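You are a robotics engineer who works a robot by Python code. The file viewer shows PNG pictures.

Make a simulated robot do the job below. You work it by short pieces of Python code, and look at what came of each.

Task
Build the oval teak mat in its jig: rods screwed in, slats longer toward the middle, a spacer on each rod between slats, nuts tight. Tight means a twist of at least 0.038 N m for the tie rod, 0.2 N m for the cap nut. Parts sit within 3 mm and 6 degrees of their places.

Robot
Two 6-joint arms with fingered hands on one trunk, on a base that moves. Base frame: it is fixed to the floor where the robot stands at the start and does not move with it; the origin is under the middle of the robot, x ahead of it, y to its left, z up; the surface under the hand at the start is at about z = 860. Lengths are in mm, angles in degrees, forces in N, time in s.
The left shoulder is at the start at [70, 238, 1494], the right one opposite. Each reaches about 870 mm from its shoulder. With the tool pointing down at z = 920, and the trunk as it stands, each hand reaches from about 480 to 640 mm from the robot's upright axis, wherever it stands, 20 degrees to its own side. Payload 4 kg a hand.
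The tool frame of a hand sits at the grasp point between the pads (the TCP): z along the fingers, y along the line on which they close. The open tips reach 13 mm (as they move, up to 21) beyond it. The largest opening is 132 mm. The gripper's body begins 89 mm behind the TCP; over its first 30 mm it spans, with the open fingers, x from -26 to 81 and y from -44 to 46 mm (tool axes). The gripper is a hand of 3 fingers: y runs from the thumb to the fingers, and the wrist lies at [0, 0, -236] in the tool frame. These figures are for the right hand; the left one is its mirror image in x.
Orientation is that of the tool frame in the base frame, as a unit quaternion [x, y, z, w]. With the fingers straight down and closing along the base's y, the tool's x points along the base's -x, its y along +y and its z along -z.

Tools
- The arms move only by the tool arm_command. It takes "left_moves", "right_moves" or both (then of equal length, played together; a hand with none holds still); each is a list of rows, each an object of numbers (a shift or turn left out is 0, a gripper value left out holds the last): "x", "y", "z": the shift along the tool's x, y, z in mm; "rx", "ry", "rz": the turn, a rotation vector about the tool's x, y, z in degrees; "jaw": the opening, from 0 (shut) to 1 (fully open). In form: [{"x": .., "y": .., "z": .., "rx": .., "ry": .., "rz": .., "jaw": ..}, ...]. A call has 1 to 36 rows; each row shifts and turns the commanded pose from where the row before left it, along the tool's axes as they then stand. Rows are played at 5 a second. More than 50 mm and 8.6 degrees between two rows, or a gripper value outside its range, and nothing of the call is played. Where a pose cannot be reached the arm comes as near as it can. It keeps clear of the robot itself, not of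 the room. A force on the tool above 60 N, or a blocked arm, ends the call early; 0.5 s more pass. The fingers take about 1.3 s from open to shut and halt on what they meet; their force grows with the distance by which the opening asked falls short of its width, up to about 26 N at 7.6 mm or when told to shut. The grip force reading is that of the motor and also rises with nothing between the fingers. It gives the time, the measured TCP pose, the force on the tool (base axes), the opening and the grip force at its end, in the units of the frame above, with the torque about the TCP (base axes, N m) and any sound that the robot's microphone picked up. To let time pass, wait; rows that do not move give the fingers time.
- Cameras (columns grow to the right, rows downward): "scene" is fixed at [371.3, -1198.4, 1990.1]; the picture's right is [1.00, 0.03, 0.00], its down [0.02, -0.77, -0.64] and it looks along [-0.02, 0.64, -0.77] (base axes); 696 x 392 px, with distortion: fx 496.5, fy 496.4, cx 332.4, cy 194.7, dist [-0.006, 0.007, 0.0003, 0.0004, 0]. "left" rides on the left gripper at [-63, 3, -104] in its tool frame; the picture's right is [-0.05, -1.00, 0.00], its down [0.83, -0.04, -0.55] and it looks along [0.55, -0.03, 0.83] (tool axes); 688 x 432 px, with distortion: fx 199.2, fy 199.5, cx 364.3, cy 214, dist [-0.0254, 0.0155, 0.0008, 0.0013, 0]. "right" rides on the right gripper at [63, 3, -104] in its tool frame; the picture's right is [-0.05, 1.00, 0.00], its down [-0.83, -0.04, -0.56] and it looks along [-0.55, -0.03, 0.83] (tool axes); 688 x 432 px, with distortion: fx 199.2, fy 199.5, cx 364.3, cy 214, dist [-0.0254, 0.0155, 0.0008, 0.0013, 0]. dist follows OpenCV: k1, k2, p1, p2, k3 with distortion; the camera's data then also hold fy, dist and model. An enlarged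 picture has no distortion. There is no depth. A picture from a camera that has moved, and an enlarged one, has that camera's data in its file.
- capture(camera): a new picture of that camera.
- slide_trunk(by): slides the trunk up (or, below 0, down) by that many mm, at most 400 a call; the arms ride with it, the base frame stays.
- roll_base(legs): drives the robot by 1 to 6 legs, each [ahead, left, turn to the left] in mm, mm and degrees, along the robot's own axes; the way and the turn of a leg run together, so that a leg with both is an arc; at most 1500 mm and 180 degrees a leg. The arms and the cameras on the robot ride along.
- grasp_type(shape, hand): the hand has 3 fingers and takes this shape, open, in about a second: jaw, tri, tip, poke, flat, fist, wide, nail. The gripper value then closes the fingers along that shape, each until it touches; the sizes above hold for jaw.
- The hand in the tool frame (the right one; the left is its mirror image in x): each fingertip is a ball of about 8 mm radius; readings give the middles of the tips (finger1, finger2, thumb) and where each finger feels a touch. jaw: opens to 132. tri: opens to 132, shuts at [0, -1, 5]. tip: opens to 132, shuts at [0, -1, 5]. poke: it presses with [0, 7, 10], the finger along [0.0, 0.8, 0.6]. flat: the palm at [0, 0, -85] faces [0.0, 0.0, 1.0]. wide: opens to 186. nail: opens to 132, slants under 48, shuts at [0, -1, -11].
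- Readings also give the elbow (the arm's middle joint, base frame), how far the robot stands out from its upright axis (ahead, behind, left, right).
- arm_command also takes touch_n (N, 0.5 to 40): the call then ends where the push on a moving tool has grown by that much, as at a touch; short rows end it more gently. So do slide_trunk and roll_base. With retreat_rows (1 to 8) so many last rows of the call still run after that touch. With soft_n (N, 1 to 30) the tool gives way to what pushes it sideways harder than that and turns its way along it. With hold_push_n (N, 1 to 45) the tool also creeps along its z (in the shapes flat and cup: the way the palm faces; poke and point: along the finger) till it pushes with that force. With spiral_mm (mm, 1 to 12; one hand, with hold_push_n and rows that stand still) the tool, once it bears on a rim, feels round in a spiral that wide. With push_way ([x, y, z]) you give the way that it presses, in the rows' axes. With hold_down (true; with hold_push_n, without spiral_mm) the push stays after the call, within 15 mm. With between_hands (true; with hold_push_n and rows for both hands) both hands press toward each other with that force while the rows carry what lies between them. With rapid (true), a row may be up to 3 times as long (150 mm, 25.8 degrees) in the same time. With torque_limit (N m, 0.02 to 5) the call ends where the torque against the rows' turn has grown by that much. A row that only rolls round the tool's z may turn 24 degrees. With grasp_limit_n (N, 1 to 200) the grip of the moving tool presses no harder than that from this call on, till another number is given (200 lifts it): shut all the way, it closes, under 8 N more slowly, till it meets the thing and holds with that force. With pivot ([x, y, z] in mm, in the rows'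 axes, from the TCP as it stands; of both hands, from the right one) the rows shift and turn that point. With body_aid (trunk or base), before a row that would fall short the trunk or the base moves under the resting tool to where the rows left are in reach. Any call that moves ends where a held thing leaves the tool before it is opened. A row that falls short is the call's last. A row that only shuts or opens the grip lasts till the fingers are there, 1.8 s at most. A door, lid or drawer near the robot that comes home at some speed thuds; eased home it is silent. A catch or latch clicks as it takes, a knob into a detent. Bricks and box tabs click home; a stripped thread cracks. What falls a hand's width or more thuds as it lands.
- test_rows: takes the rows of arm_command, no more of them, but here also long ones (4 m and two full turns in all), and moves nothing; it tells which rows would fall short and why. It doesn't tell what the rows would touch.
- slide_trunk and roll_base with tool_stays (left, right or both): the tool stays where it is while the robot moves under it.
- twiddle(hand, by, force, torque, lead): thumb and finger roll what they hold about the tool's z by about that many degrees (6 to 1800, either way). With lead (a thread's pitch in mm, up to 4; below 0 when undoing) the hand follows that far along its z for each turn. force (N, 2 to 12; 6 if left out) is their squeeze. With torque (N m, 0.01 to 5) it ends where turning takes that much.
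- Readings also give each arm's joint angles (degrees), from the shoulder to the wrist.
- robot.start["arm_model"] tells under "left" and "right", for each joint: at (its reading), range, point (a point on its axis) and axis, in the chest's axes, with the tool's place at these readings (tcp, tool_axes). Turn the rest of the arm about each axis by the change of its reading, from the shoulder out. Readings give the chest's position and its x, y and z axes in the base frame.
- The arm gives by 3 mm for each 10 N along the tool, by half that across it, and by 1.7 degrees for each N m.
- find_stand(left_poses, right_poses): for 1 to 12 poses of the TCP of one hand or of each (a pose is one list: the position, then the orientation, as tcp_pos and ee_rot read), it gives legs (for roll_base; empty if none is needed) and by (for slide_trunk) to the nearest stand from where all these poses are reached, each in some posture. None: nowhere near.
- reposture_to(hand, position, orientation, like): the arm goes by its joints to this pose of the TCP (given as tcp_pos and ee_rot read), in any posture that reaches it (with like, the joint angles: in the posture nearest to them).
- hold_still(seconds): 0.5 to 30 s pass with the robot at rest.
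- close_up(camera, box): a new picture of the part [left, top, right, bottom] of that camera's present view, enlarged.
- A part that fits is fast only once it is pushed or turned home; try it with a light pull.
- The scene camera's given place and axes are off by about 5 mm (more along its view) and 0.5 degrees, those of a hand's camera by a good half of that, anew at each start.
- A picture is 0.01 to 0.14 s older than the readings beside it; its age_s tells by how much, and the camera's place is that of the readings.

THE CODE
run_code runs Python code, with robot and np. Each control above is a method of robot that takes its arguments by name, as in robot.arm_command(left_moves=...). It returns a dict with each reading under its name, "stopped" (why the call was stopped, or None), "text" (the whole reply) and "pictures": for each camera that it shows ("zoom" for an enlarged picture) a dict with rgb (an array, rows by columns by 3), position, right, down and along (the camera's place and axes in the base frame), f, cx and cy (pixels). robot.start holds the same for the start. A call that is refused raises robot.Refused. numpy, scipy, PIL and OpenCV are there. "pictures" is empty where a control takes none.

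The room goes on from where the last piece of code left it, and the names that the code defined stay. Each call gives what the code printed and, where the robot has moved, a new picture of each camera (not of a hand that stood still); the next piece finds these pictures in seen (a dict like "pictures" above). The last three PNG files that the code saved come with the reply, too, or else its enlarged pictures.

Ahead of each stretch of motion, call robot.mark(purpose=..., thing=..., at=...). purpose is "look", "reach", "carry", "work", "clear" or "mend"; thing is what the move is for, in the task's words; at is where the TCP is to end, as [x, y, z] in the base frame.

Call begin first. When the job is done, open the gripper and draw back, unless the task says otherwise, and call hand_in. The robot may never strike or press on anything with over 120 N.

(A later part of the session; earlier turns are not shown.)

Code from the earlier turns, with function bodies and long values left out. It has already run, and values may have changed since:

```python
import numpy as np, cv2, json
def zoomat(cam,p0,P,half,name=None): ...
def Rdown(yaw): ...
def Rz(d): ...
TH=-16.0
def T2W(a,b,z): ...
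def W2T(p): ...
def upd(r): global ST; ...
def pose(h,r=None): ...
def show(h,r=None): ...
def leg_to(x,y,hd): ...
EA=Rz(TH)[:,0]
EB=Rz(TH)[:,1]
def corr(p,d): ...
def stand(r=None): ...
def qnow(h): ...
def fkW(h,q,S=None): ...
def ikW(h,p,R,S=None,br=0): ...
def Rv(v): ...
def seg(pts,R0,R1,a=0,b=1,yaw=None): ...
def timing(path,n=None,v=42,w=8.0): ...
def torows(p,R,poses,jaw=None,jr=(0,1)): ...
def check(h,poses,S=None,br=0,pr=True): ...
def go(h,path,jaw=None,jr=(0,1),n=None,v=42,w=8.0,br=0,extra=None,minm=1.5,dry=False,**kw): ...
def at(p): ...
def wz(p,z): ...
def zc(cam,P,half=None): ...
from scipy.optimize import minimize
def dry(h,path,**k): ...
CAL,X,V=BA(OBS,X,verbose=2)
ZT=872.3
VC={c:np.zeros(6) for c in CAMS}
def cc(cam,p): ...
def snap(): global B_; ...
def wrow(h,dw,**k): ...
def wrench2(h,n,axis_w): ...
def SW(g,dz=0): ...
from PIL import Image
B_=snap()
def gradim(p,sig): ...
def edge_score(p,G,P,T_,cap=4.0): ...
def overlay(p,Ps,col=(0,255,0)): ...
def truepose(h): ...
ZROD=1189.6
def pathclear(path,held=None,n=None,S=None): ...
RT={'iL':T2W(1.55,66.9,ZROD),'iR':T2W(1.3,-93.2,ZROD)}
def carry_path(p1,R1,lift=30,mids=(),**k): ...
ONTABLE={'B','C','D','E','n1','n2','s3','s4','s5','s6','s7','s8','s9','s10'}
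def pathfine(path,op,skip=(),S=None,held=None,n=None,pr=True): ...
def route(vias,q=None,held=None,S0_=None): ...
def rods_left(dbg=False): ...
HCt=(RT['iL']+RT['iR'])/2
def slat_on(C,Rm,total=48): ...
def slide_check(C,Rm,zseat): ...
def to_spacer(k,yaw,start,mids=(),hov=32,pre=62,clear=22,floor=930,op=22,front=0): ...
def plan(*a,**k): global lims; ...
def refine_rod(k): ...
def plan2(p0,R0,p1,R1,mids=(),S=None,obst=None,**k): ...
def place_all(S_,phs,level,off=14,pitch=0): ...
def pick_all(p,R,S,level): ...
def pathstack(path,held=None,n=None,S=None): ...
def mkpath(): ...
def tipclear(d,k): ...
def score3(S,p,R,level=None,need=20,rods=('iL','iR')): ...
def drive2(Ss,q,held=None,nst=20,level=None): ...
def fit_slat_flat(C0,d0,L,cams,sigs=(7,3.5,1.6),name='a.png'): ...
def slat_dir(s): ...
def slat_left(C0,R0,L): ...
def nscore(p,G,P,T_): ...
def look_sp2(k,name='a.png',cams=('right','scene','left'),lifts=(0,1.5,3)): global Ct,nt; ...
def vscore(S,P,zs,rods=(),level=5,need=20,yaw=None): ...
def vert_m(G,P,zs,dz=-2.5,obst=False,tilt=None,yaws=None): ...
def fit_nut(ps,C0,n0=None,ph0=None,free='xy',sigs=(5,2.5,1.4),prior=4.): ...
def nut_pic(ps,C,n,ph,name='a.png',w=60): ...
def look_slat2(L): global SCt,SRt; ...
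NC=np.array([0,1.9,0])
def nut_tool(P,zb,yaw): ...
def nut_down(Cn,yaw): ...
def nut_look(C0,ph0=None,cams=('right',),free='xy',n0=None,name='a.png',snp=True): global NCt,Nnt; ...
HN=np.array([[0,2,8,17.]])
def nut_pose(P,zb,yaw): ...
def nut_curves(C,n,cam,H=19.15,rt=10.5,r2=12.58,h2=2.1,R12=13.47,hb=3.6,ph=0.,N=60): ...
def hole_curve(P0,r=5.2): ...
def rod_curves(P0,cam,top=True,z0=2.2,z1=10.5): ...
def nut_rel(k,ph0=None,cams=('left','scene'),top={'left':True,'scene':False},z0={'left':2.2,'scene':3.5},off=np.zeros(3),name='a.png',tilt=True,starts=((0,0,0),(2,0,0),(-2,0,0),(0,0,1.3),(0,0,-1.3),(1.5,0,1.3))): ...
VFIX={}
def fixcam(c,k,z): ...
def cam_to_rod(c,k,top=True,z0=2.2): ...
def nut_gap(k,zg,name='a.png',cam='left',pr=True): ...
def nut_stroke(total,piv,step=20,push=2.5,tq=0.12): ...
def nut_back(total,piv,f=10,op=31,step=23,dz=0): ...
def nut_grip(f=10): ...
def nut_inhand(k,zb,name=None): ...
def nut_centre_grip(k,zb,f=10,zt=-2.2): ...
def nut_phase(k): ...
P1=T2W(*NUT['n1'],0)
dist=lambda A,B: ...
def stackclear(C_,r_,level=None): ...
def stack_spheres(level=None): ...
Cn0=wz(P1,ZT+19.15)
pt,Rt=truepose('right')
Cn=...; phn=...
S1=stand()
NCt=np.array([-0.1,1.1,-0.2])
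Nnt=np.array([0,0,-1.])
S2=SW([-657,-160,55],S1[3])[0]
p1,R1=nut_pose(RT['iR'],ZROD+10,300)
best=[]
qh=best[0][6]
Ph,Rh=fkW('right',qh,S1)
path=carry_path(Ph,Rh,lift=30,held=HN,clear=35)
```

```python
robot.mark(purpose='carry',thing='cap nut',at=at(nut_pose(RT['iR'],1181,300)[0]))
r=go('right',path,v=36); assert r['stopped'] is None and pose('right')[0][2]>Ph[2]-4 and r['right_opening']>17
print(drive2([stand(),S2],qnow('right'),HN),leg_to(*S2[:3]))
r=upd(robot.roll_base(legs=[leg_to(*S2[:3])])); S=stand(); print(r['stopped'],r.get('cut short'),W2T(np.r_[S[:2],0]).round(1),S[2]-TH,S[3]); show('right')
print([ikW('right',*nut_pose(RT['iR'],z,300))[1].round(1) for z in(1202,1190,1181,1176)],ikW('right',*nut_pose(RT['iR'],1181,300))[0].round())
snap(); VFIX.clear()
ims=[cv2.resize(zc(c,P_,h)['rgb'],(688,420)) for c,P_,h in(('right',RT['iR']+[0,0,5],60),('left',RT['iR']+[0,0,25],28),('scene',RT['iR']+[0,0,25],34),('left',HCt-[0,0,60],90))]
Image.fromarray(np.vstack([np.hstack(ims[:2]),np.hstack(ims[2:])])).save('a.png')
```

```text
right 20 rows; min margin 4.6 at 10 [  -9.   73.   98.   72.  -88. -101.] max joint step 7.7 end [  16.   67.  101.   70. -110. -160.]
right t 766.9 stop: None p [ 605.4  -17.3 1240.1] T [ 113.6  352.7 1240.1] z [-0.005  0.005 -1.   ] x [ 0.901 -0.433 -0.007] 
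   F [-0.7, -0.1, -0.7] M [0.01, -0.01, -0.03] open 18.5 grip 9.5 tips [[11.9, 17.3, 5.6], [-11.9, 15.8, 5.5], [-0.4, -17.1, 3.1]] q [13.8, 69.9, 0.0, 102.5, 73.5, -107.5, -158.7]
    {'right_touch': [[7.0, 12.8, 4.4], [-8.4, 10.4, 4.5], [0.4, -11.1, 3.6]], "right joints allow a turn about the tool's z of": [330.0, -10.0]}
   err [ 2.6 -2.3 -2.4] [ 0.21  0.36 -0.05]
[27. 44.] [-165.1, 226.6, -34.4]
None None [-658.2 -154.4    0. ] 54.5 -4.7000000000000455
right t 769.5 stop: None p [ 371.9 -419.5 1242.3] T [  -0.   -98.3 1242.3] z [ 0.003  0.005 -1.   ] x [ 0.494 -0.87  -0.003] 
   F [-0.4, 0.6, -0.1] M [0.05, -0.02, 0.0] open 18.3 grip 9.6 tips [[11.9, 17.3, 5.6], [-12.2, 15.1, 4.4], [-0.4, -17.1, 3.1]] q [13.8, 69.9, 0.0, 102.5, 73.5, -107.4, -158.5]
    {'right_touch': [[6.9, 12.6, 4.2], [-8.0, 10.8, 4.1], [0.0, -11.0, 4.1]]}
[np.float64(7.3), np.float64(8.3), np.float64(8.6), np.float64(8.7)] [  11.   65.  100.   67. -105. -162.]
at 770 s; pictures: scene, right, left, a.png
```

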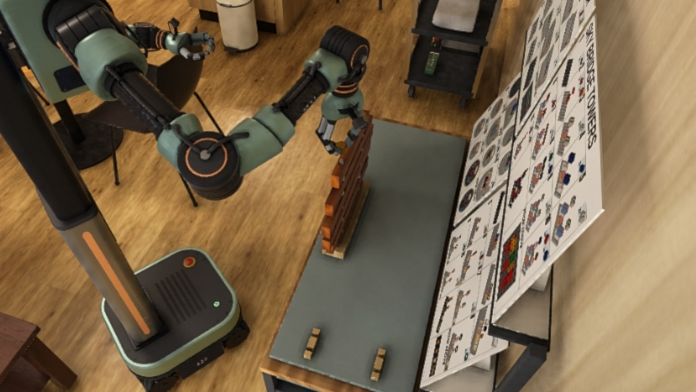

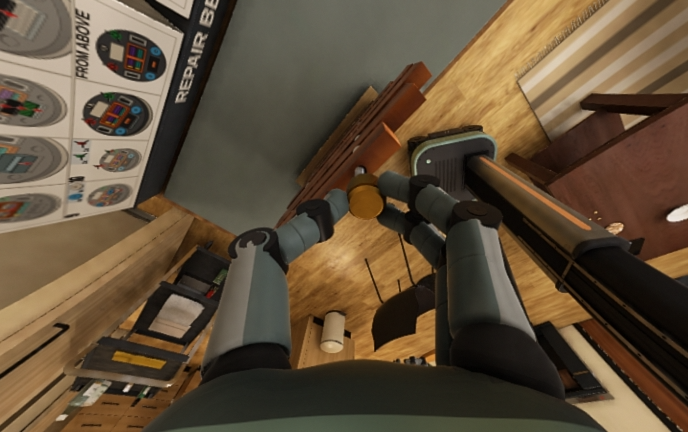

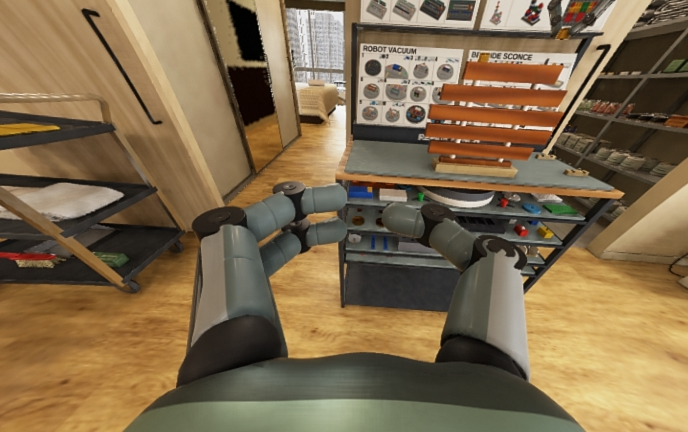

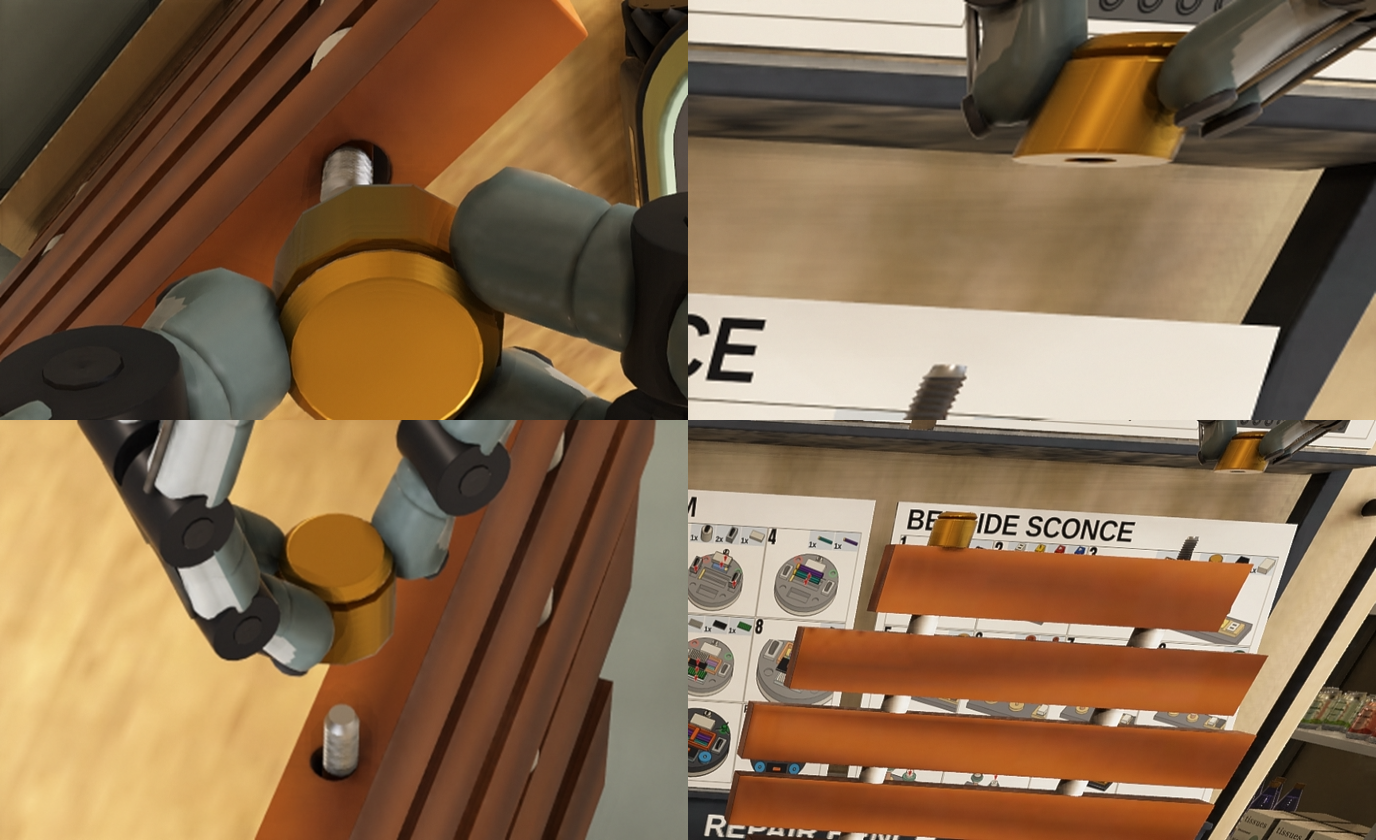

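```python
def show_rod(c,k):
    p=zc(c,RT[k],14); P=rod_curves(RT[k],p['position'],True,2.2)[0]; return overlay(p,P)
snap()
for c in('scene','left'):
    p=zoomat(c,cc(c,B_[c]),RT['iR'],16); cam=cc(c,p)['position']; P,T_=rod_curves(RT['iR'],cam,True,2.2); u=np.degrees(1/np.linalg.norm(cam-RT['iR']))
    if c=='scene':
        th=np.linspace(0,2*np.pi,40,endpoint=False); P=np.vstack([P,RT['iR']+3*np.c_[np.cos(th),np.sin(th),0*th]]); T_=np.vstack([T_,np.c_[-np.sin(th),np.cos(th),0*th]])
    G=gradim(p,1.8); xs=np.arange(-4,4.01,0.25); ys=np.arange(-6,6.01,0.25) if c=='left' else xs
    Sx=np.array([[edge_score(corr(p,CAL[c]+np.r_[0,0,0,x*u,y*u,0]),G,P,T_).mean() for y in ys] for x in xs])
    from scipy.ndimage import maximum_filter
    pk=np.argwhere(Sx==maximum_filter(Sx,3)); pk=pk[np.argsort([-Sx[a,b] for a,b in pk])[:4]]; print(c,[(xs[a],ys[b],Sx[a,b].round(2)) for a,b in pk])
    a,b=pk[0]; o=minimize(lambda z:-edge_score(corr(p,CAL[c]+np.r_[0,0,0,z*u,0]),G,P,T_).mean(),[xs[a],ys[b]],method='Nelder-Mead',options=dict(xatol=.01,initial_simplex=np.array([xs[a],ys[b]])+np.vstack([np.zeros(2),0.1*np.eye(2)])))
    print(o.x.round(2)); fixcam(c,'iR',o.x); VC[c]=VFIX[c].copy()
Image.fromarray(np.hstack([show_rod('scene','iR'),show_rod('left','iR')])).save('b.png')
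```

```text
scene [(np.float64(-0.25), np.float64(0.0), np.float64(2.93)), (np.float64(4.0), np.float64(0.25), np.float64(2.27)), (np.float64(3.5), np.float64(-0.75), np.float64(2.03)), (np.float64(4.0), np.float64(1.25), np.float64(1.85))]
[-0.37 -0.03]
left [(np.float64(3.5), np.float64(1.75), np.float64(3.28)), (np.float64(1.25), np.float64(1.75), np.float64(2.97)), (np.float64(0.25), np.float64(4.0), np.float64(1.55)), (np.float64(-0.75), np.float64(5.75), np.float64(1.24))]
[3.57 1.62]
at 770 s; pictures: b.png
```

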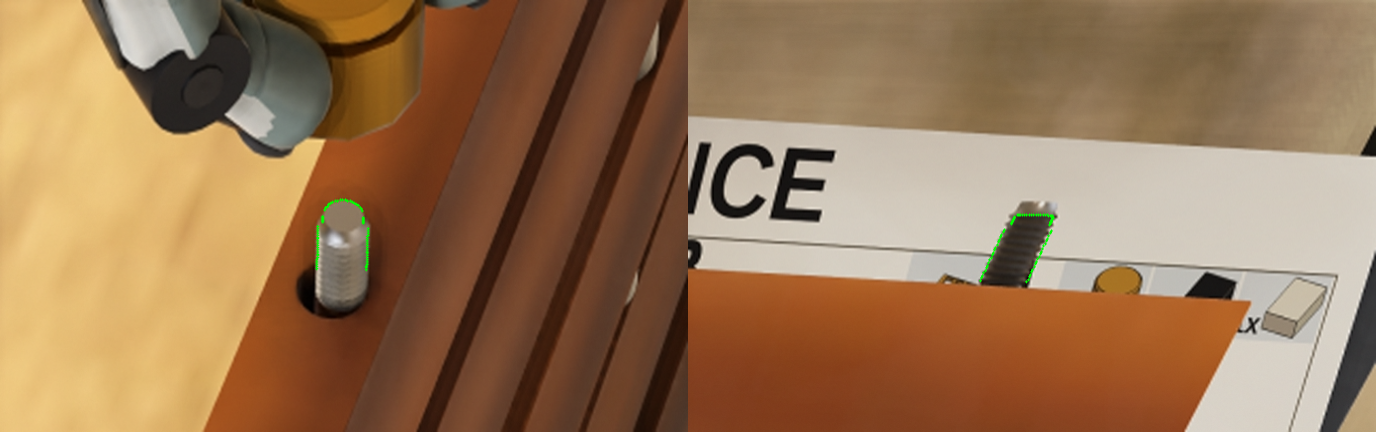

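```python
c='left'; o=minimize(lambda z:-edge_score(corr(p,CAL[c]+np.r_[0,0,0,z*u,0]),G,P,T_).mean(),[1.25,1.75],method='Nelder-Mead',options=dict(xatol=.01,initial_simplex=np.array([1.25,1.75])+np.vstack([np.zeros(2),0.1*np.eye(2)]))); print(o.x)
fixcam('left','iR',o.x); fixcam('scene','iR',(0,-0.03))
Bc,nn_,phn=nut_rel('iR',starts=((0,0,0),(1.5,0,0),(-1.5,0,0),(0,1.5,0),(0,-1.5,0),(0,0,1.5),(0,0,-1.5)))
```

```text
[1.29500122 1.7381958 ]
upright fit [-0.32 -7.53 34.87] sc 2.44
nut bottom - rod top [ 0.13 -7.77 34.94] axis [-0.025 -0.002  1.   ] ph 13.5 sc 2.44 | by arm [-2.61 -5.95 32.47]
at 770 s; pictures: a.png
```

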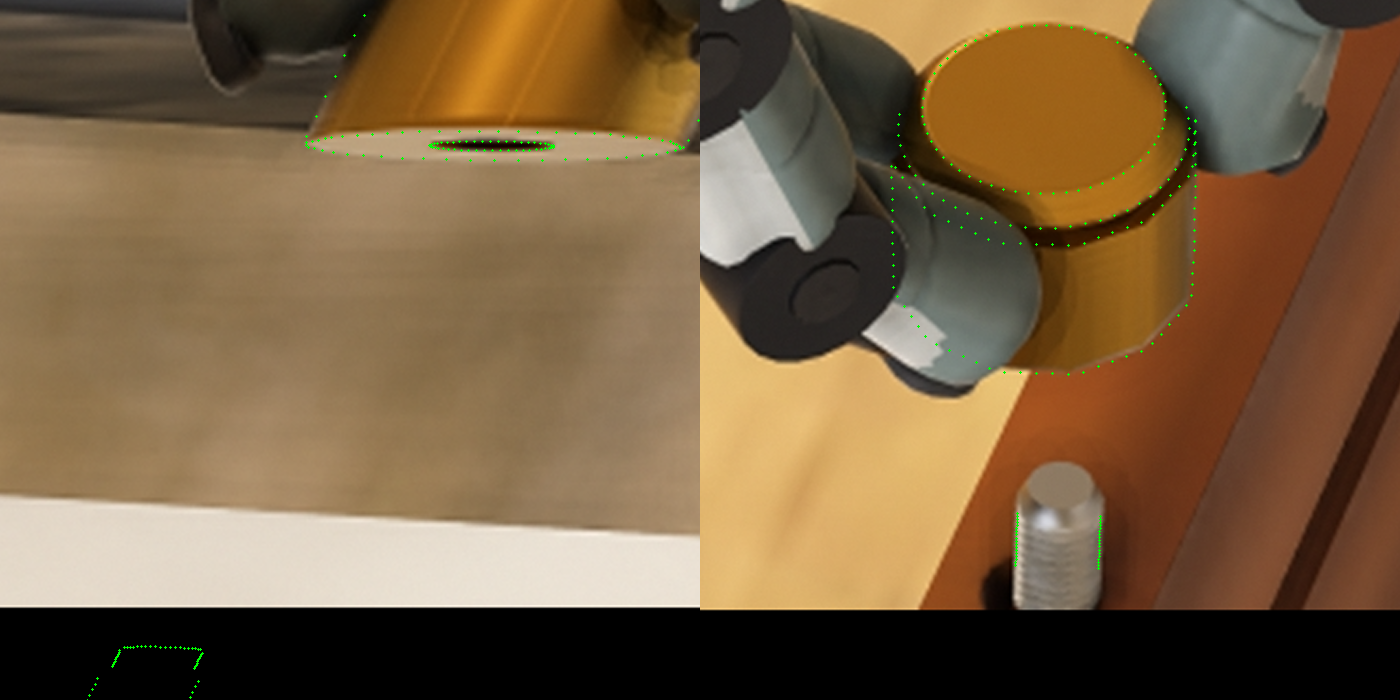

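```python
pt,Rt=truepose('right'); OFFN=Bc-(pt+Rt@(NCt-19.15*Nnt)); d=RT['iR']+[0,0,3.0]-Bc
ps=timing(seg([pt,pt+d*[1,1,0.4],pt+d],Rt,Rt),5); check('right',ps)
r=upd(robot.arm_command(right_moves=torows(pt,Rt,ps)+[{}])); show('right')
Bc,nn_,phn=nut_rel('iR',ph0=phn,off=OFFN*0.7,starts=((0,0,0),(1.3,0,0),(-1.3,0,0),(0,1.3,0),(0,-1.3,0),(0,0,1.2),(0,0,-1.2)))
```

```text
right 5 rows; min margin 5.9 at 0 [  13.   70.  102.   73. -106. -159.] max joint step 2.0 end [  12.   66.  101.   69. -106. -160.]
right t 770.8 stop: None p [ 375.4 -411.6 1208.9] T [   1.2  -89.8 1208.9] z [ 0.     0.004 -1.   ] x [ 0.494 -0.87  -0.004] 
   F [0.2, 0.0, -0.2] M [0.0, 0.01, 0.02] open 18.0 grip 10.0 tips [[12.2, 16.1, 4.1], [-12.2, 15.1, 4.4], [-0.4, -17.1, 3.1]] q [12.8, 64.5, 0.0, 101.3, 67.5, -107.2, -160.1]
    {'right_touch': [[7.5, 12.5, 4.8], [-8.3, 11.3, 3.5], [0.7, -11.2, 3.7]], "right joints allow a turn about the tool's z of": [330.0, -10.0]}
upright fit [-0.22  1.13  2.1 ] sc 2.57
nut bottom - rod top [0.71 0.91 2.2 ] axis [-0.048 -0.01   0.999] ph -4.9 sc 2.56 | by arm [-1.53  3.1   0.66]
at 771 s; pictures: scene, right, a.png
```

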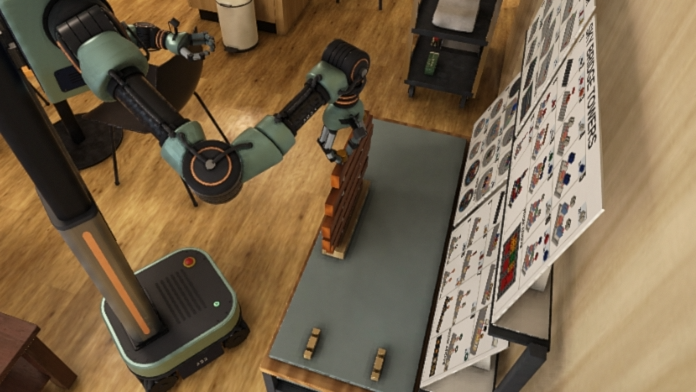

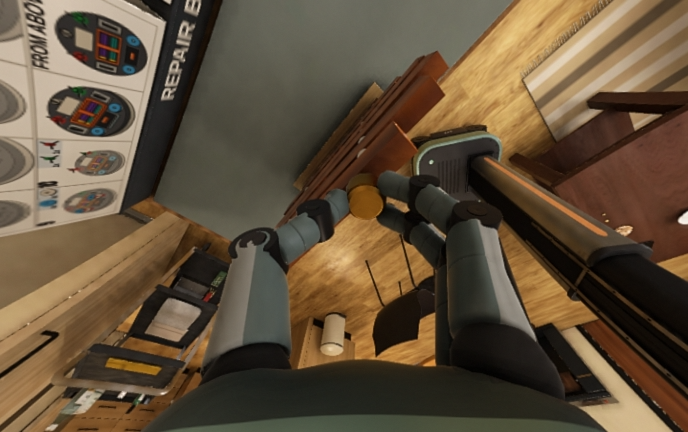

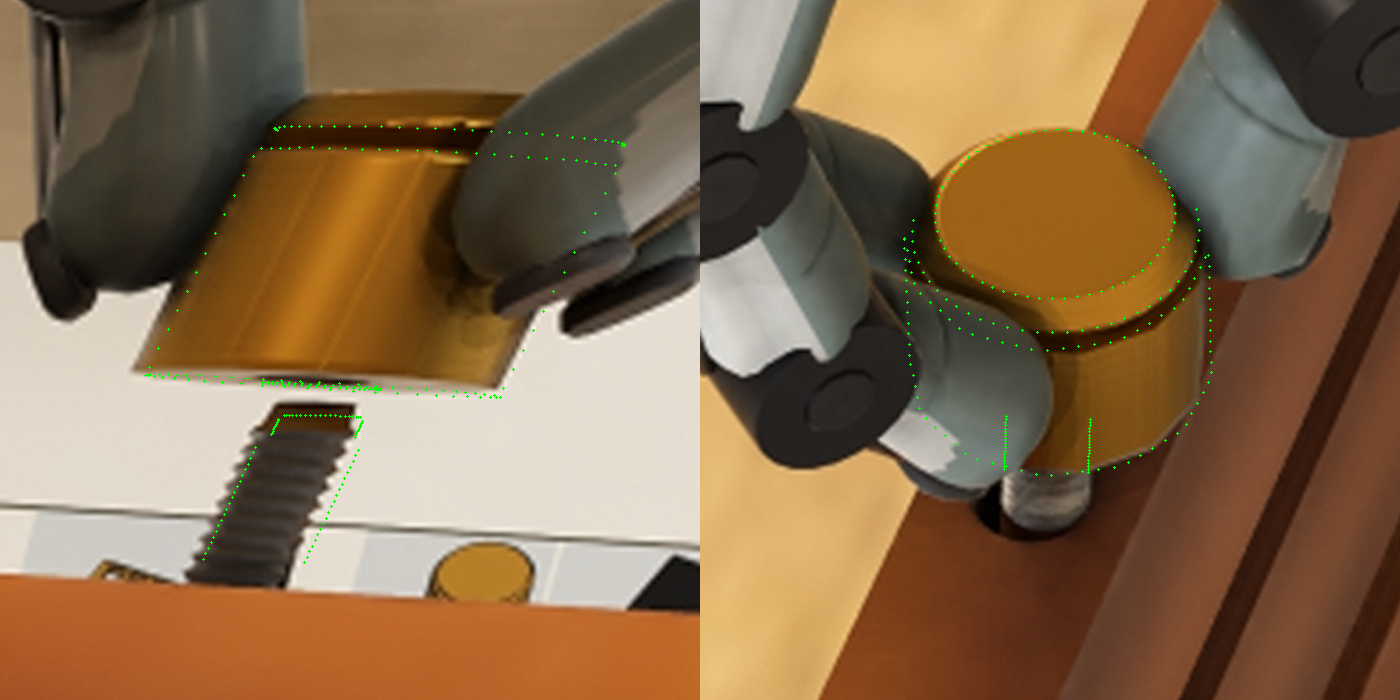

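```python
def reanchor(c,k,z0,rng=1.2):
    snap(); p=zoomat(c,cc(c,B_[c]),RT[k],16); cam=cc(c,p)['position']; P,T_=rod_curves(RT[k],cam,True,2.2); u=np.degrees(1/np.linalg.norm(cam-RT[k])); G=gradim(p,1.8)
    f=lambda z:-edge_score(corr(p,CAL[c]+np.r_[0,0,0,np.array(z)*u,0]),G,P,T_).mean(); g=np.arange(-rng,rng+.01,0.2)
    b=min((f([z0[0]+x,z0[1]+y]),z0[0]+x,z0[1]+y) for x in g for y in g); z=np.array(b[1:]); o=minimize(f,z,method='Nelder-Mead',options=dict(xatol=.01,initial_simplex=z+np.vstack([np.zeros(2),0.1*np.eye(2)])))
    print(c,o.x.round(2),round(-o.fun,2)); fixcam(c,k,o.x); return o.x
zl=reanchor('left','iR',(0.6,2.2),0.8)
Bc,nn_,phn=nut_rel('iR',ph0=None,off=OFFN*0.7,starts=((0,0,0),(0,-1,0),(0,0,0.8)))
```

```text
left [-0.37  2.78] 3.91
upright fit [-0.5   1.77  1.19] sc 2.55
nut bottom - rod top [0.23 1.24 1.29] axis [-0.04   0.004  0.999] ph 30.7 sc 2.54 | by arm [-1.53  3.1   0.66]
at 771 s; pictures: a.png
```

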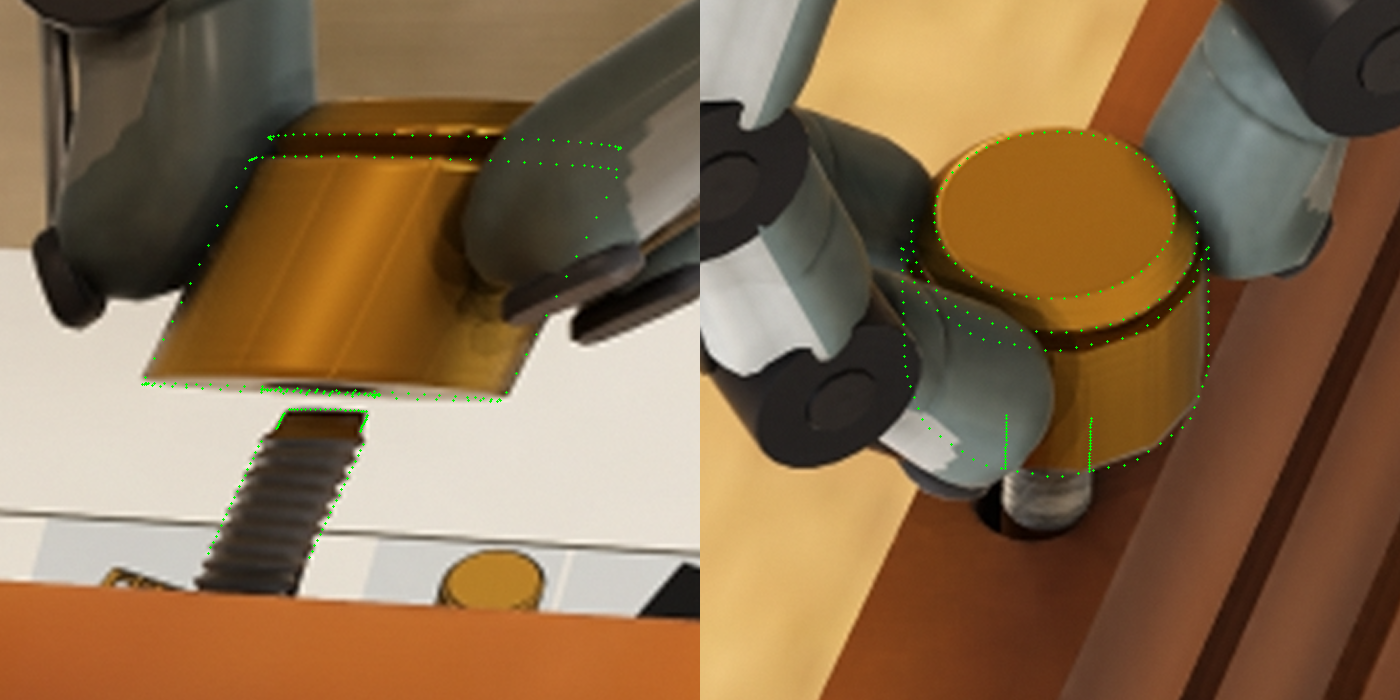

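```python
rows=[wrow('right',EA*0.15-EB*1.35),{}]+[wrow('right',[0,0,-0.8])]*2+[wrow('right',[0,0,-1.2])]*9
r=upd(robot.arm_command(right_moves=rows,touch_n=3)); show('right')
Bc,nn_,phn=nut_rel('iR',ph0=phn,off=OFFN*0.6,starts=((0,0,0),(1.2,0,0),(-1.2,0,0),(0,0,1),(0,0,-1)))
```

```text
right t 773.8 stop: stopped in row 12 (right hand): the force on the tool changed by as much as was asked; the commanded pose now lies on the row's line, as far along as the tool got p [ 375.1 -412.  1198.2] T [   1.   -90.2 1198.2] z [ 0.     0.004 -1.   ] x [ 0.494 -0.87  -0.004] 
   F [-0.1, 0.0, -0.9] M [-0.02, 0.01, 0.0] open 18.9 grip 8.3 tips [[11.6, 15.9, 4.2], [-12.0, 15.3, 4.3], [-0.4, -17.1, 3.1]] q [11.4, 64.4, 0.0, 101.1, 67.1, -105.7, -160.5]
    {'right_touch': [[7.2, 10.7, 4.3], [-8.3, 10.1, 4.2], [0.8, -11.2, 3.0]], "right joints allow a turn about the tool's z of": [330.0, -10.0], 'stopped in row 12 (right hand)': "the force on the tool changed by as much as was asked; the commanded pose now lies on the row's line, as far along as the tool got"}
upright fit [ 0.48 -0.31 -8.13] sc 2.47
nut bottom - rod top [ 0.57 -0.5  -8.12] axis [-0.004  0.006  1.   ] ph 24.0 sc 2.36 | by arm [ -1.09   0.02 -10.29]
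at 774 s; pictures: scene, right, a.png
```

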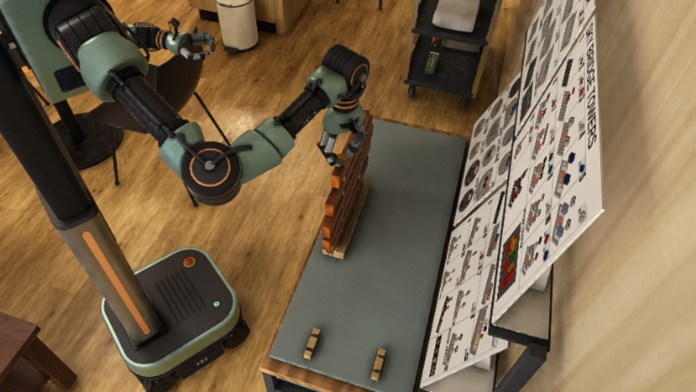

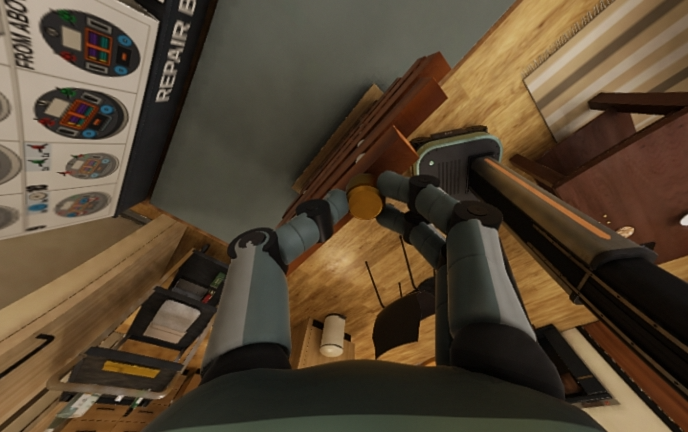

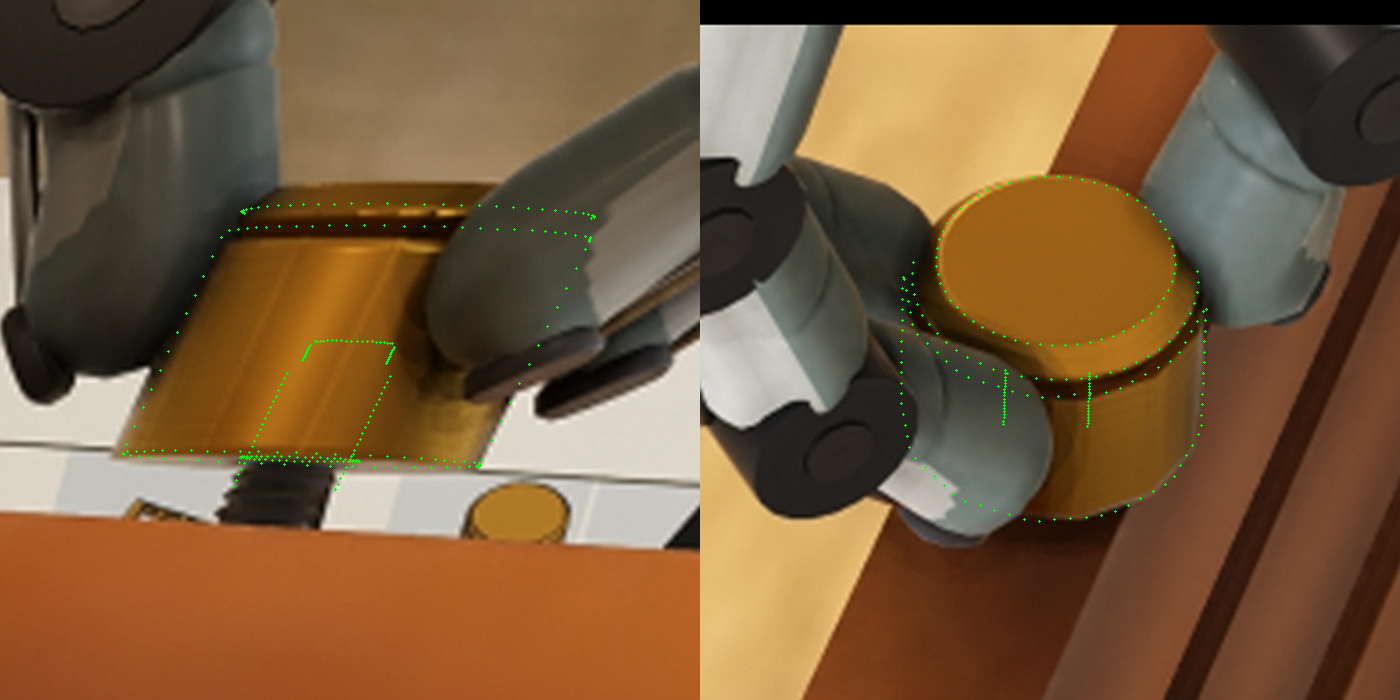

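```python
robot.mark(purpose='work',thing='cap nut',at=at(pose('right')[0]-[0,0,5]))
r=nut_stroke(325,NCt,step=19)
Bc=nut_gap('iR',1180.2)
```

```text
right t 778.1 stop: None p [ 374.1 -412.5 1197.4] T [   0.2  -91.  1197.4] z [-0.005  0.005 -1.   ] x [ 0.903 -0.429 -0.007] 
   F [-0.1, -0.7, 0.8] M [0.0, -0.03, 0.03] open 17.9 grip 9.9 tips [[12.1, 15.8, 5.5], [-12.0, 14.7, 5.0], [-0.4, -17.1, 3.1]] q [11.7, 63.7, 0.0, 100.8, 66.5, -106.3, 164.2]
    {'right_touch': [[7.3, 12.1, 4.7], [-7.4, 10.8, 4.4], [1.0, -11.1, 4.1]], "right joints allow a turn about the tool's z of": [0.0, -330.0]}
nut bottom - rod top [ 1.01 -0.08 -9.81] gap 3.09 ph 26.1 sc 2.32
at 778 s; pictures: scene, right, a.png
```

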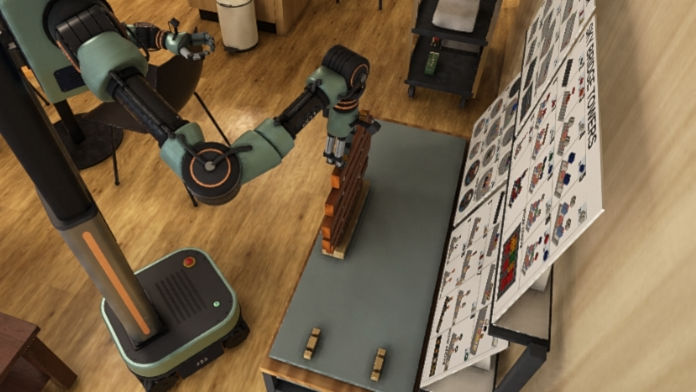

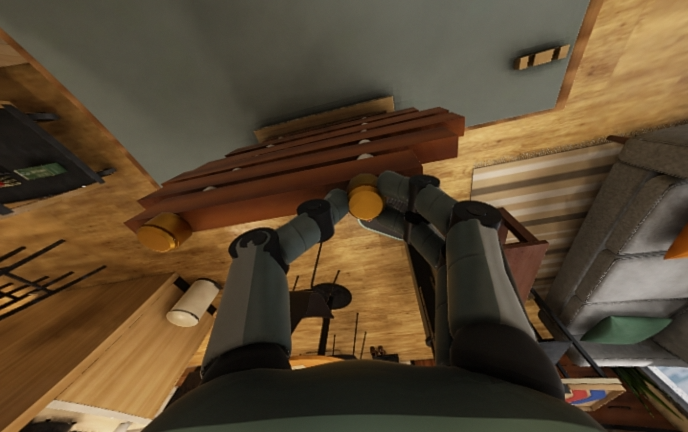

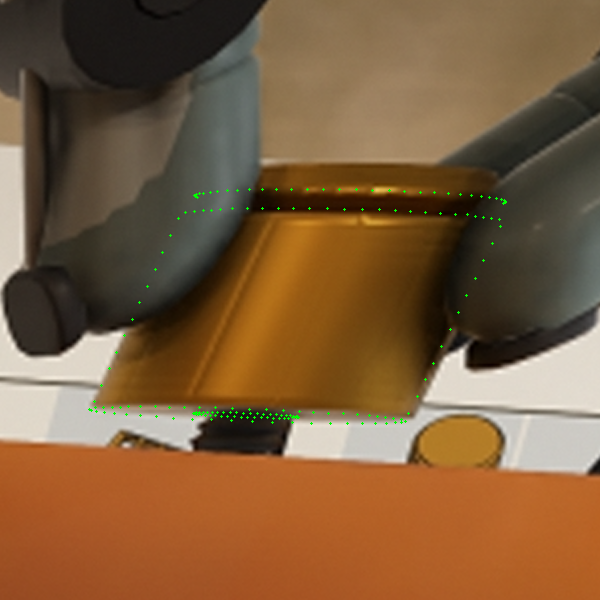

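```python
NCt=np.array([-0.1,1.6,-1.8])
for zb in(1179.9,1178.8):
    nut_back(325,NCt)
    nut_centre_grip('iR',zb,zt=-1.6)
    r=nut_stroke(325,NCt,step=22,push=2.0)
    if r['stopped']: break
Bc=nut_gap('iR',1177.7)
```

```text
right t 782.7 stop: None p [ 375.1 -412.9 1196.5] T [   1.3  -91.1 1196.5] z [ 0.     0.004 -1.   ] x [ 0.492 -0.87  -0.004] 
   F [0.4, 0.4, -0.8] M [0.01, 0.02, 0.01] open 31.8 grip 0.1 tips [[11.4, 23.1, 4.8], [-11.4, 23.3, 5.3], [-0.1, -23.7, 4.3]] q [11.2, 64.3, 0.0, 101.1, 66.8, -105.4, -160.6]
    {"right joints allow a turn about the tool's z of": [330.0, -10.0]}
nut in tool [-0.03  0.67 -1.73] ph 17.1 sc 2.66
right t 784.8 stop: None p [ 376.2 -412.3 1197.3] T [   2.1  -90.2 1197.3] z [ 0.     0.004 -1.   ] x [ 0.492 -0.87  -0.004] 
   F [1.2, 1.9, 0.4] M [0.01, 0.0, -0.04] open 18.7 grip 8.5 tips [[11.6, 15.8, 5.2], [-12.8, 17.2, 4.6], [0.5, -18.2, 4.2]] q [11.0, 64.6, 0.0, 101.1, 67.1, -105.2, -160.6]
    {'left_mean force': [0.09, 0.01, -0.04], 'right_mean force': [0.14, 0.35, 0.31], 'right_touch': [[7.4, 11.2, 4.8], [-7.5, 12.7, 4.9], [-0.2, -10.3, 4.6]], "right joints allow a turn about the tool's z of": [330.0, -10.0]}
right t 789.1 stop: None p [ 374.6 -412.5 1195.3] T [   0.7  -90.8 1195.3] z [ 0.     0.002 -1.   ] x [ 0.901 -0.433 -0.   ] 
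   F [1.1, 1.4, 3.6] M [0.0, -0.01, 0.03] open 18.5 grip 10.1 tips [[12.5, 14.6, 3.9], [-11.8, 16.1, 5.6], [0.5, -18.2, 4.2]] q [10.8, 64.3, 0.0, 101.3, 66.7, -105.2, 164.7]
    {'right_touch': [[8.3, 11.4, 5.1], [-6.4, 11.9, 4.6], [-0.4, -10.8, 4.2]], "right joints allow a turn about the tool's z of": [0.0, -330.0]}
right t 793.5 stop: None p [ 375.  -412.4 1193.5] T [   1.   -90.6 1193.5] z [-0.001  0.005 -1.   ] x [ 0.494 -0.87  -0.005] 
   F [0.0, 0.0, 0.2] M [0.0, 0.0, 0.01] open 30.1 grip 0.0 tips [[12.3, 22.0, 5.5], [-12.3, 22.8, 5.5], [0.2, -23.8, 4.4]] q [10.7, 64.3, 0.0, 101.0, 66.9, -105.0, -160.7]
    {"right joints allow a turn about the tool's z of": [330.0, -10.0]}
nut in tool [ 0.16  0.37 -3.24] ph 24.6 sc 2.72
right t 795.2 stop: None p [ 375.4 -413.6 1196.7] T [   1.7  -91.7 1196.7] z [-0.003  0.006 -1.   ] x [ 0.492 -0.87  -0.007] 
   F [0.0, -0.2, -0.7] M [0.02, 0.04, -0.02] open 19.4 grip 8.0 tips [[12.4, 16.5, 5.4], [-12.3, 17.9, 5.1], [-0.2, -17.7, 4.0]] q [11.1, 64.3, 0.0, 100.8, 66.9, -105.4, -160.8]
    {'left_mean force': [0.19, -0.26, -0.04], 'right_mean force': [0.04, 0.25, 0.42], 'right_touch': [[7.2, 11.6, 4.9], [-8.1, 13.6, 4.1], [-1.0, -10.9, 4.5]], "right joints allow a turn about the tool's z of": [330.0, -10.0]}
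right t 799.6 stop: None p [ 374.2 -412.7 1192.8] T [   0.3  -91.1 1192.8] z [ 0.     0.002 -1.   ] x [ 0.903 -0.429 -0.   ] 
   F [0.8, 1.7, 3.5] M [-0.01, -0.01, 0.0] open 19.4 grip 9.8 tips [[12.2, 14.6, 5.4], [-12.6, 18.5, 4.5], [-0.1, -16.5, 4.4]] q [11.0, 63.8, 0.0, 101.0, 66.2, -105.5, 164.2]
    {'right_touch': [[8.2, 10.8, 5.2], [-6.9, 13.4, 4.2], [-1.2, -11.2, 4.4]], "right joints allow a turn about the tool's z of": [0.0, -330.0]}
nut bottom - rod top [ -0.3   -1.16 -12.4 ] gap 0.50 ph 24.8 sc 2.75
at 800 s; pictures: scene, right, a.png
```

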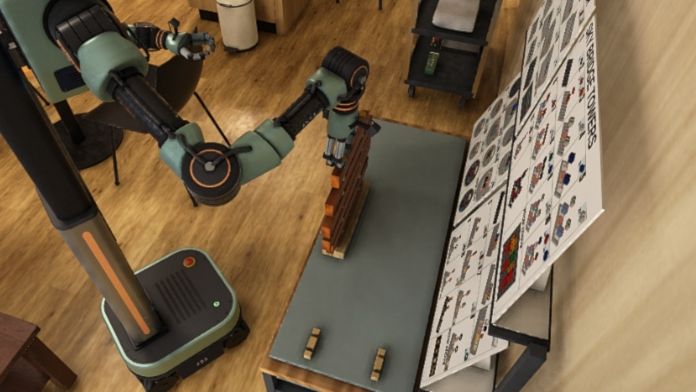

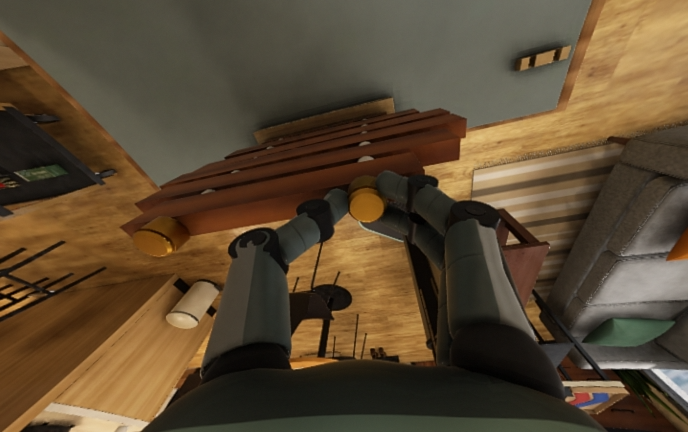

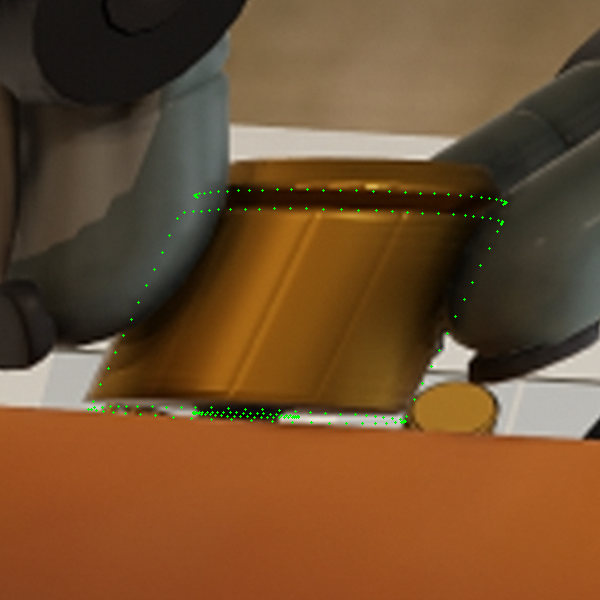

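```python
nut_back(325,NCt,dz=-1.2)
nut_centre_grip('iR',1177.6,zt=-1.8)
r=nut_stroke(325,NCt,step=15,push=1.2,tq=0.1)
Bc=nut_gap('iR',1176.7)
```

```text
right t 804.2 stop: None p [ 376.5 -413.6 1193.8] T [   2.8  -91.4 1193.8] z [-0.002  0.008 -1.   ] x [ 0.5   -0.866 -0.008] 
   F [-0.1, 0.4, -0.5] M [-0.04, -0.01, 0.02] open 30.7 grip 0.1 tips [[11.9, 24.3, 4.8], [-12.2, 24.7, 6.2], [0.3, -24.0, 4.0]] q [11.2, 63.9, 0.0, 100.7, 66.5, -105.4, -161.3]
    {"right joints allow a turn about the tool's z of": [330.0, -10.0]}
nut in tool [-0.15  1.42 -2.05] ph 4.5 sc 2.73
right t 805.4 stop: None p [ 376.6 -413.7 1193.6] T [   2.9  -91.4 1193.6] z [-0.     0.007 -1.   ] x [ 0.494 -0.87  -0.006] 
   F [-0.3, -0.5, -0.7] M [-0.01, 0.0, -0.03] open 17.9 grip 6.5 tips [[11.5, 17.7, 5.3], [-11.8, 16.6, 5.5], [-0.5, -18.3, 4.0]] q [11.2, 63.9, 0.0, 100.7, 66.5, -105.4, -161.1]
    {'left_mean force': [-0.06, -0.06, -0.22], 'right_mean force': [-0.16, 0.04, 0.18], 'right_touch': [[9.2, 11.8, 4.5], [-8.4, 12.1, 6.5], [-0.3, -12.7, 3.9]], "right joints allow a turn about the tool's z of": [330.0, -10.0]}
right t 810.5 stop: None p [ 373.3 -412.1 1193.1] T [  -0.7  -90.8 1193.1] z [ 0. -0. -1.] x [ 0.904 -0.427  0.   ] 
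   F [-0.3, -0.6, 0.5] M [0.0, 0.0, 0.05] open 17.7 grip 10.4 tips [[12.2, 15.8, 4.9], [-11.8, 16.6, 5.5], [-0.5, -18.3, 4.0]] q [11.0, 63.5, 0.0, 101.1, 65.9, -105.6, 164.2]
    {'right_touch': [[7.8, 11.3, 4.9], [-7.7, 13.6, 5.8], [-1.2, -11.0, 4.0]], "right joints allow a turn about the tool's z of": [0.0, -330.0]}
nut bottom - rod top [  0.84  -0.6  -13.25] gap -0.35 ph 26.8 sc 2.40
at 811 s; pictures: scene, a.png
```

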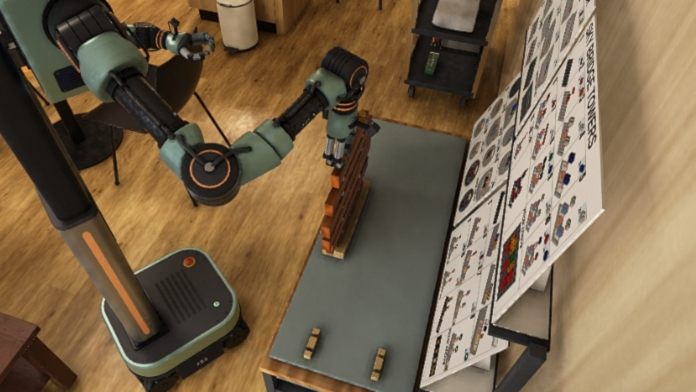

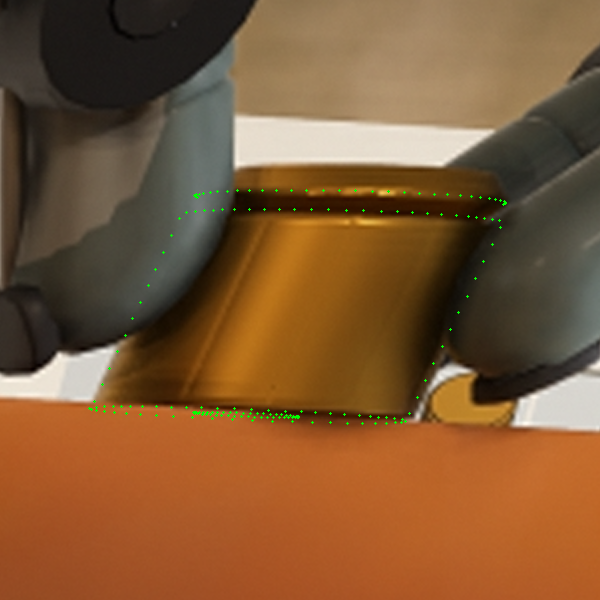

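```python
nut_back(270,NCt,dz=-0.5)
nut_centre_grip('iR',1176.6,f=22,zt=-2.2)
r=upd(robot.arm_command(right_moves=[{'rz':4}]+[{'rz':7}]*30,pivot=[-0.1,1.6,0.0],torque_limit=0.1)); show('right')
im=nut_phase('iR')
Bc=nut_gap('iR',1176.3)
```

```text
right t 814.6 stop: None p [ 375.5 -415.1 1192. ] T [   2.2  -93.1 1192. ] z [-0.002  0.006 -1.   ] x [-0.423 -0.906 -0.005] 
   F [0.0, 0.0, 0.2] M [-0.01, 0.0, -0.02] open 30.0 grip 0.1 tips [[11.2, 23.6, 5.4], [-12.1, 23.6, 5.4], [-0.6, -24.2, 4.5]] q [10.4, 64.2, 0.0, 100.6, 66.7, -104.6, -106.4]
    {"right joints allow a turn about the tool's z of": [270.0, -60.0]}
nut in tool [-0.16  1.18 -3.95] ph 0.1 sc 2.23
right t 816.0 stop: None p [ 376.3 -415.2 1192.1] T [   3.   -93.  1192.1] z [-0.003  0.008 -1.   ] x [-0.425 -0.905 -0.006] 
   F [0.4, -0.5, 0.4] M [0.01, -0.01, -0.01] open 17.9 grip 15.1 tips [[11.6, 16.6, 4.9], [-12.5, 17.5, 3.9], [-0.2, -17.0, 4.4]] q [10.2, 64.7, 0.0, 100.8, 67.2, -104.3, -106.0]
    {'left_mean force': [0.04, -0.13, 0.1], 'right_mean force': [0.16, 0.0, 0.13], 'right_touch': [[7.9, 11.3, 4.9], [-8.4, 13.2, 5.1], [-1.2, -10.8, 3.5]], "right joints allow a turn about the tool's z of": [270.0, -60.0]}
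right t 822.7 stop: stopped in row 26 (right hand): the torque grew by the amount asked; the commanded pose is now the measured one p [ 373.8 -413.9 1191.5] T [   0.3  -92.4 1191.5] z [-0.002  0.003 -1.   ] x [0.251 0.968 0.002] 
   F [0.2, 2.3, 0.4] M [-0.02, -0.05, -0.02] open 17.5 grip 22.1 tips [[11.8, 15.2, 5.4], [-12.1, 16.3, 5.4], [-0.1, -15.6, 3.9]] q [10.0, 64.6, 0.0, 101.3, 67.0, -104.5, 63.7]
    {'right_touch': [[7.9, 10.9, 4.9], [-7.1, 13.1, 4.7], [-0.9, -9.9, 4.5]], "right joints allow a turn about the tool's z of": [100.0, -230.0], 'stopped in row 26 (right hand)': 'the torque grew by the amount asked; the commanded pose is now the measured one'}
nut phase 18.3  hand yaw 75.4  rel 2.9 sc 2.37 [-0.5  1.7 -3.4]
nut bottom - rod top [ -0.31  -0.06 -12.94] gap -0.04 ph 22.6 sc 2.01
at 823 s; pictures: scene, right, a.png
```

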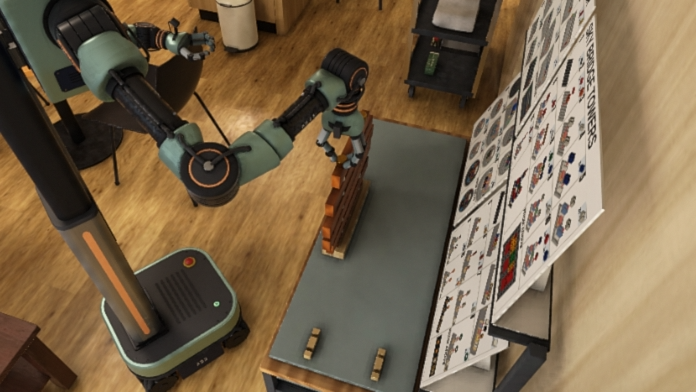

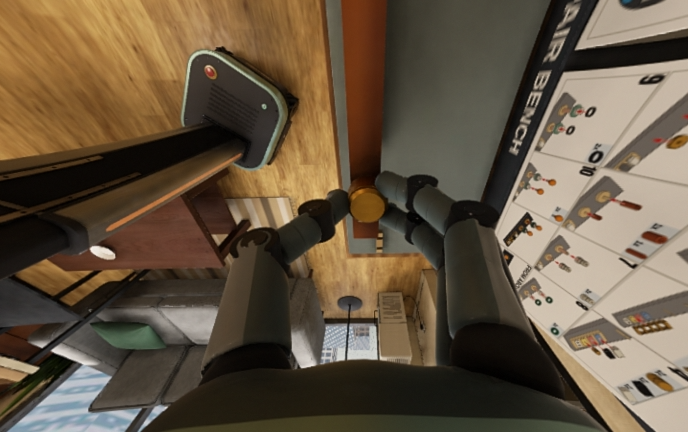

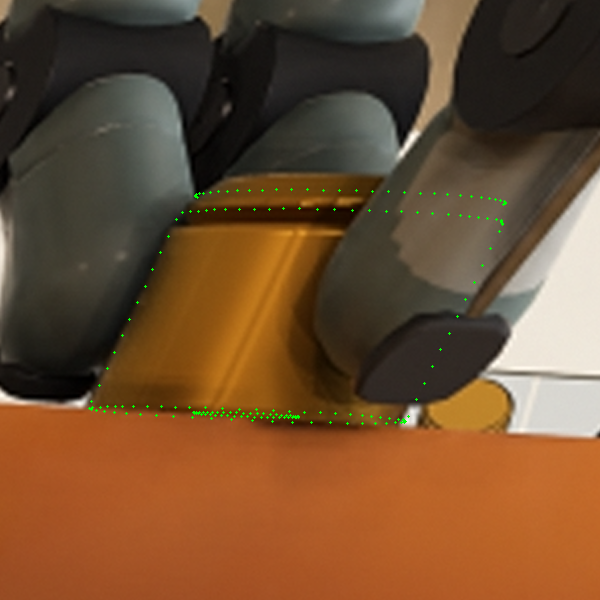

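```python
r=upd(robot.arm_command(right_moves=[{'rz':1.9}]*35,pivot=[-0.1,1.6,0.0],torque_limit=0.28)); show('right')
M1=wrench2('right',4,pose('right')[0]); im2=nut_phase('iR')
Image.fromarray(np.hstack([im[:420],im2[:420],cv2.resize(zc('left',RT['iR'],26)['rgb'],(688,420))])).save('a.png')
```

```text
right t 831.7 stop: None p [ 375.5 -411.6 1190.9] T [   1.3  -89.7 1190.9] z [-0.     0.004 -1.   ] x [0.987 0.163 0.   ] 
   F [0.7, 1.8, 0.0] M [0.01, 0.03, 0.24] open 17.3 grip 22.1 tips [[11.8, 13.8, 4.5], [-12.2, 17.3, 4.8], [-0.1, -15.6, 3.9]] q [10.4, 64.0, 0.0, 101.2, 66.5, -104.9, 129.6]
    {'right_touch': [[8.5, 11.0, 4.1], [-7.4, 12.8, 5.3], [0.1, -10.2, 3.5]], "right joints allow a turn about the tool's z of": [40.0, -300.0]}
F [ 1.14  2.03 -0.02] M [0.005 0.01  0.272] Mz 0.273 +- 0.011
nut phase 11.6  hand yaw 9.4  rel 2.2 sc 2.34 [-1.7  1.8 -3.3]
at 834 s; pictures: scene, right, a.png
```

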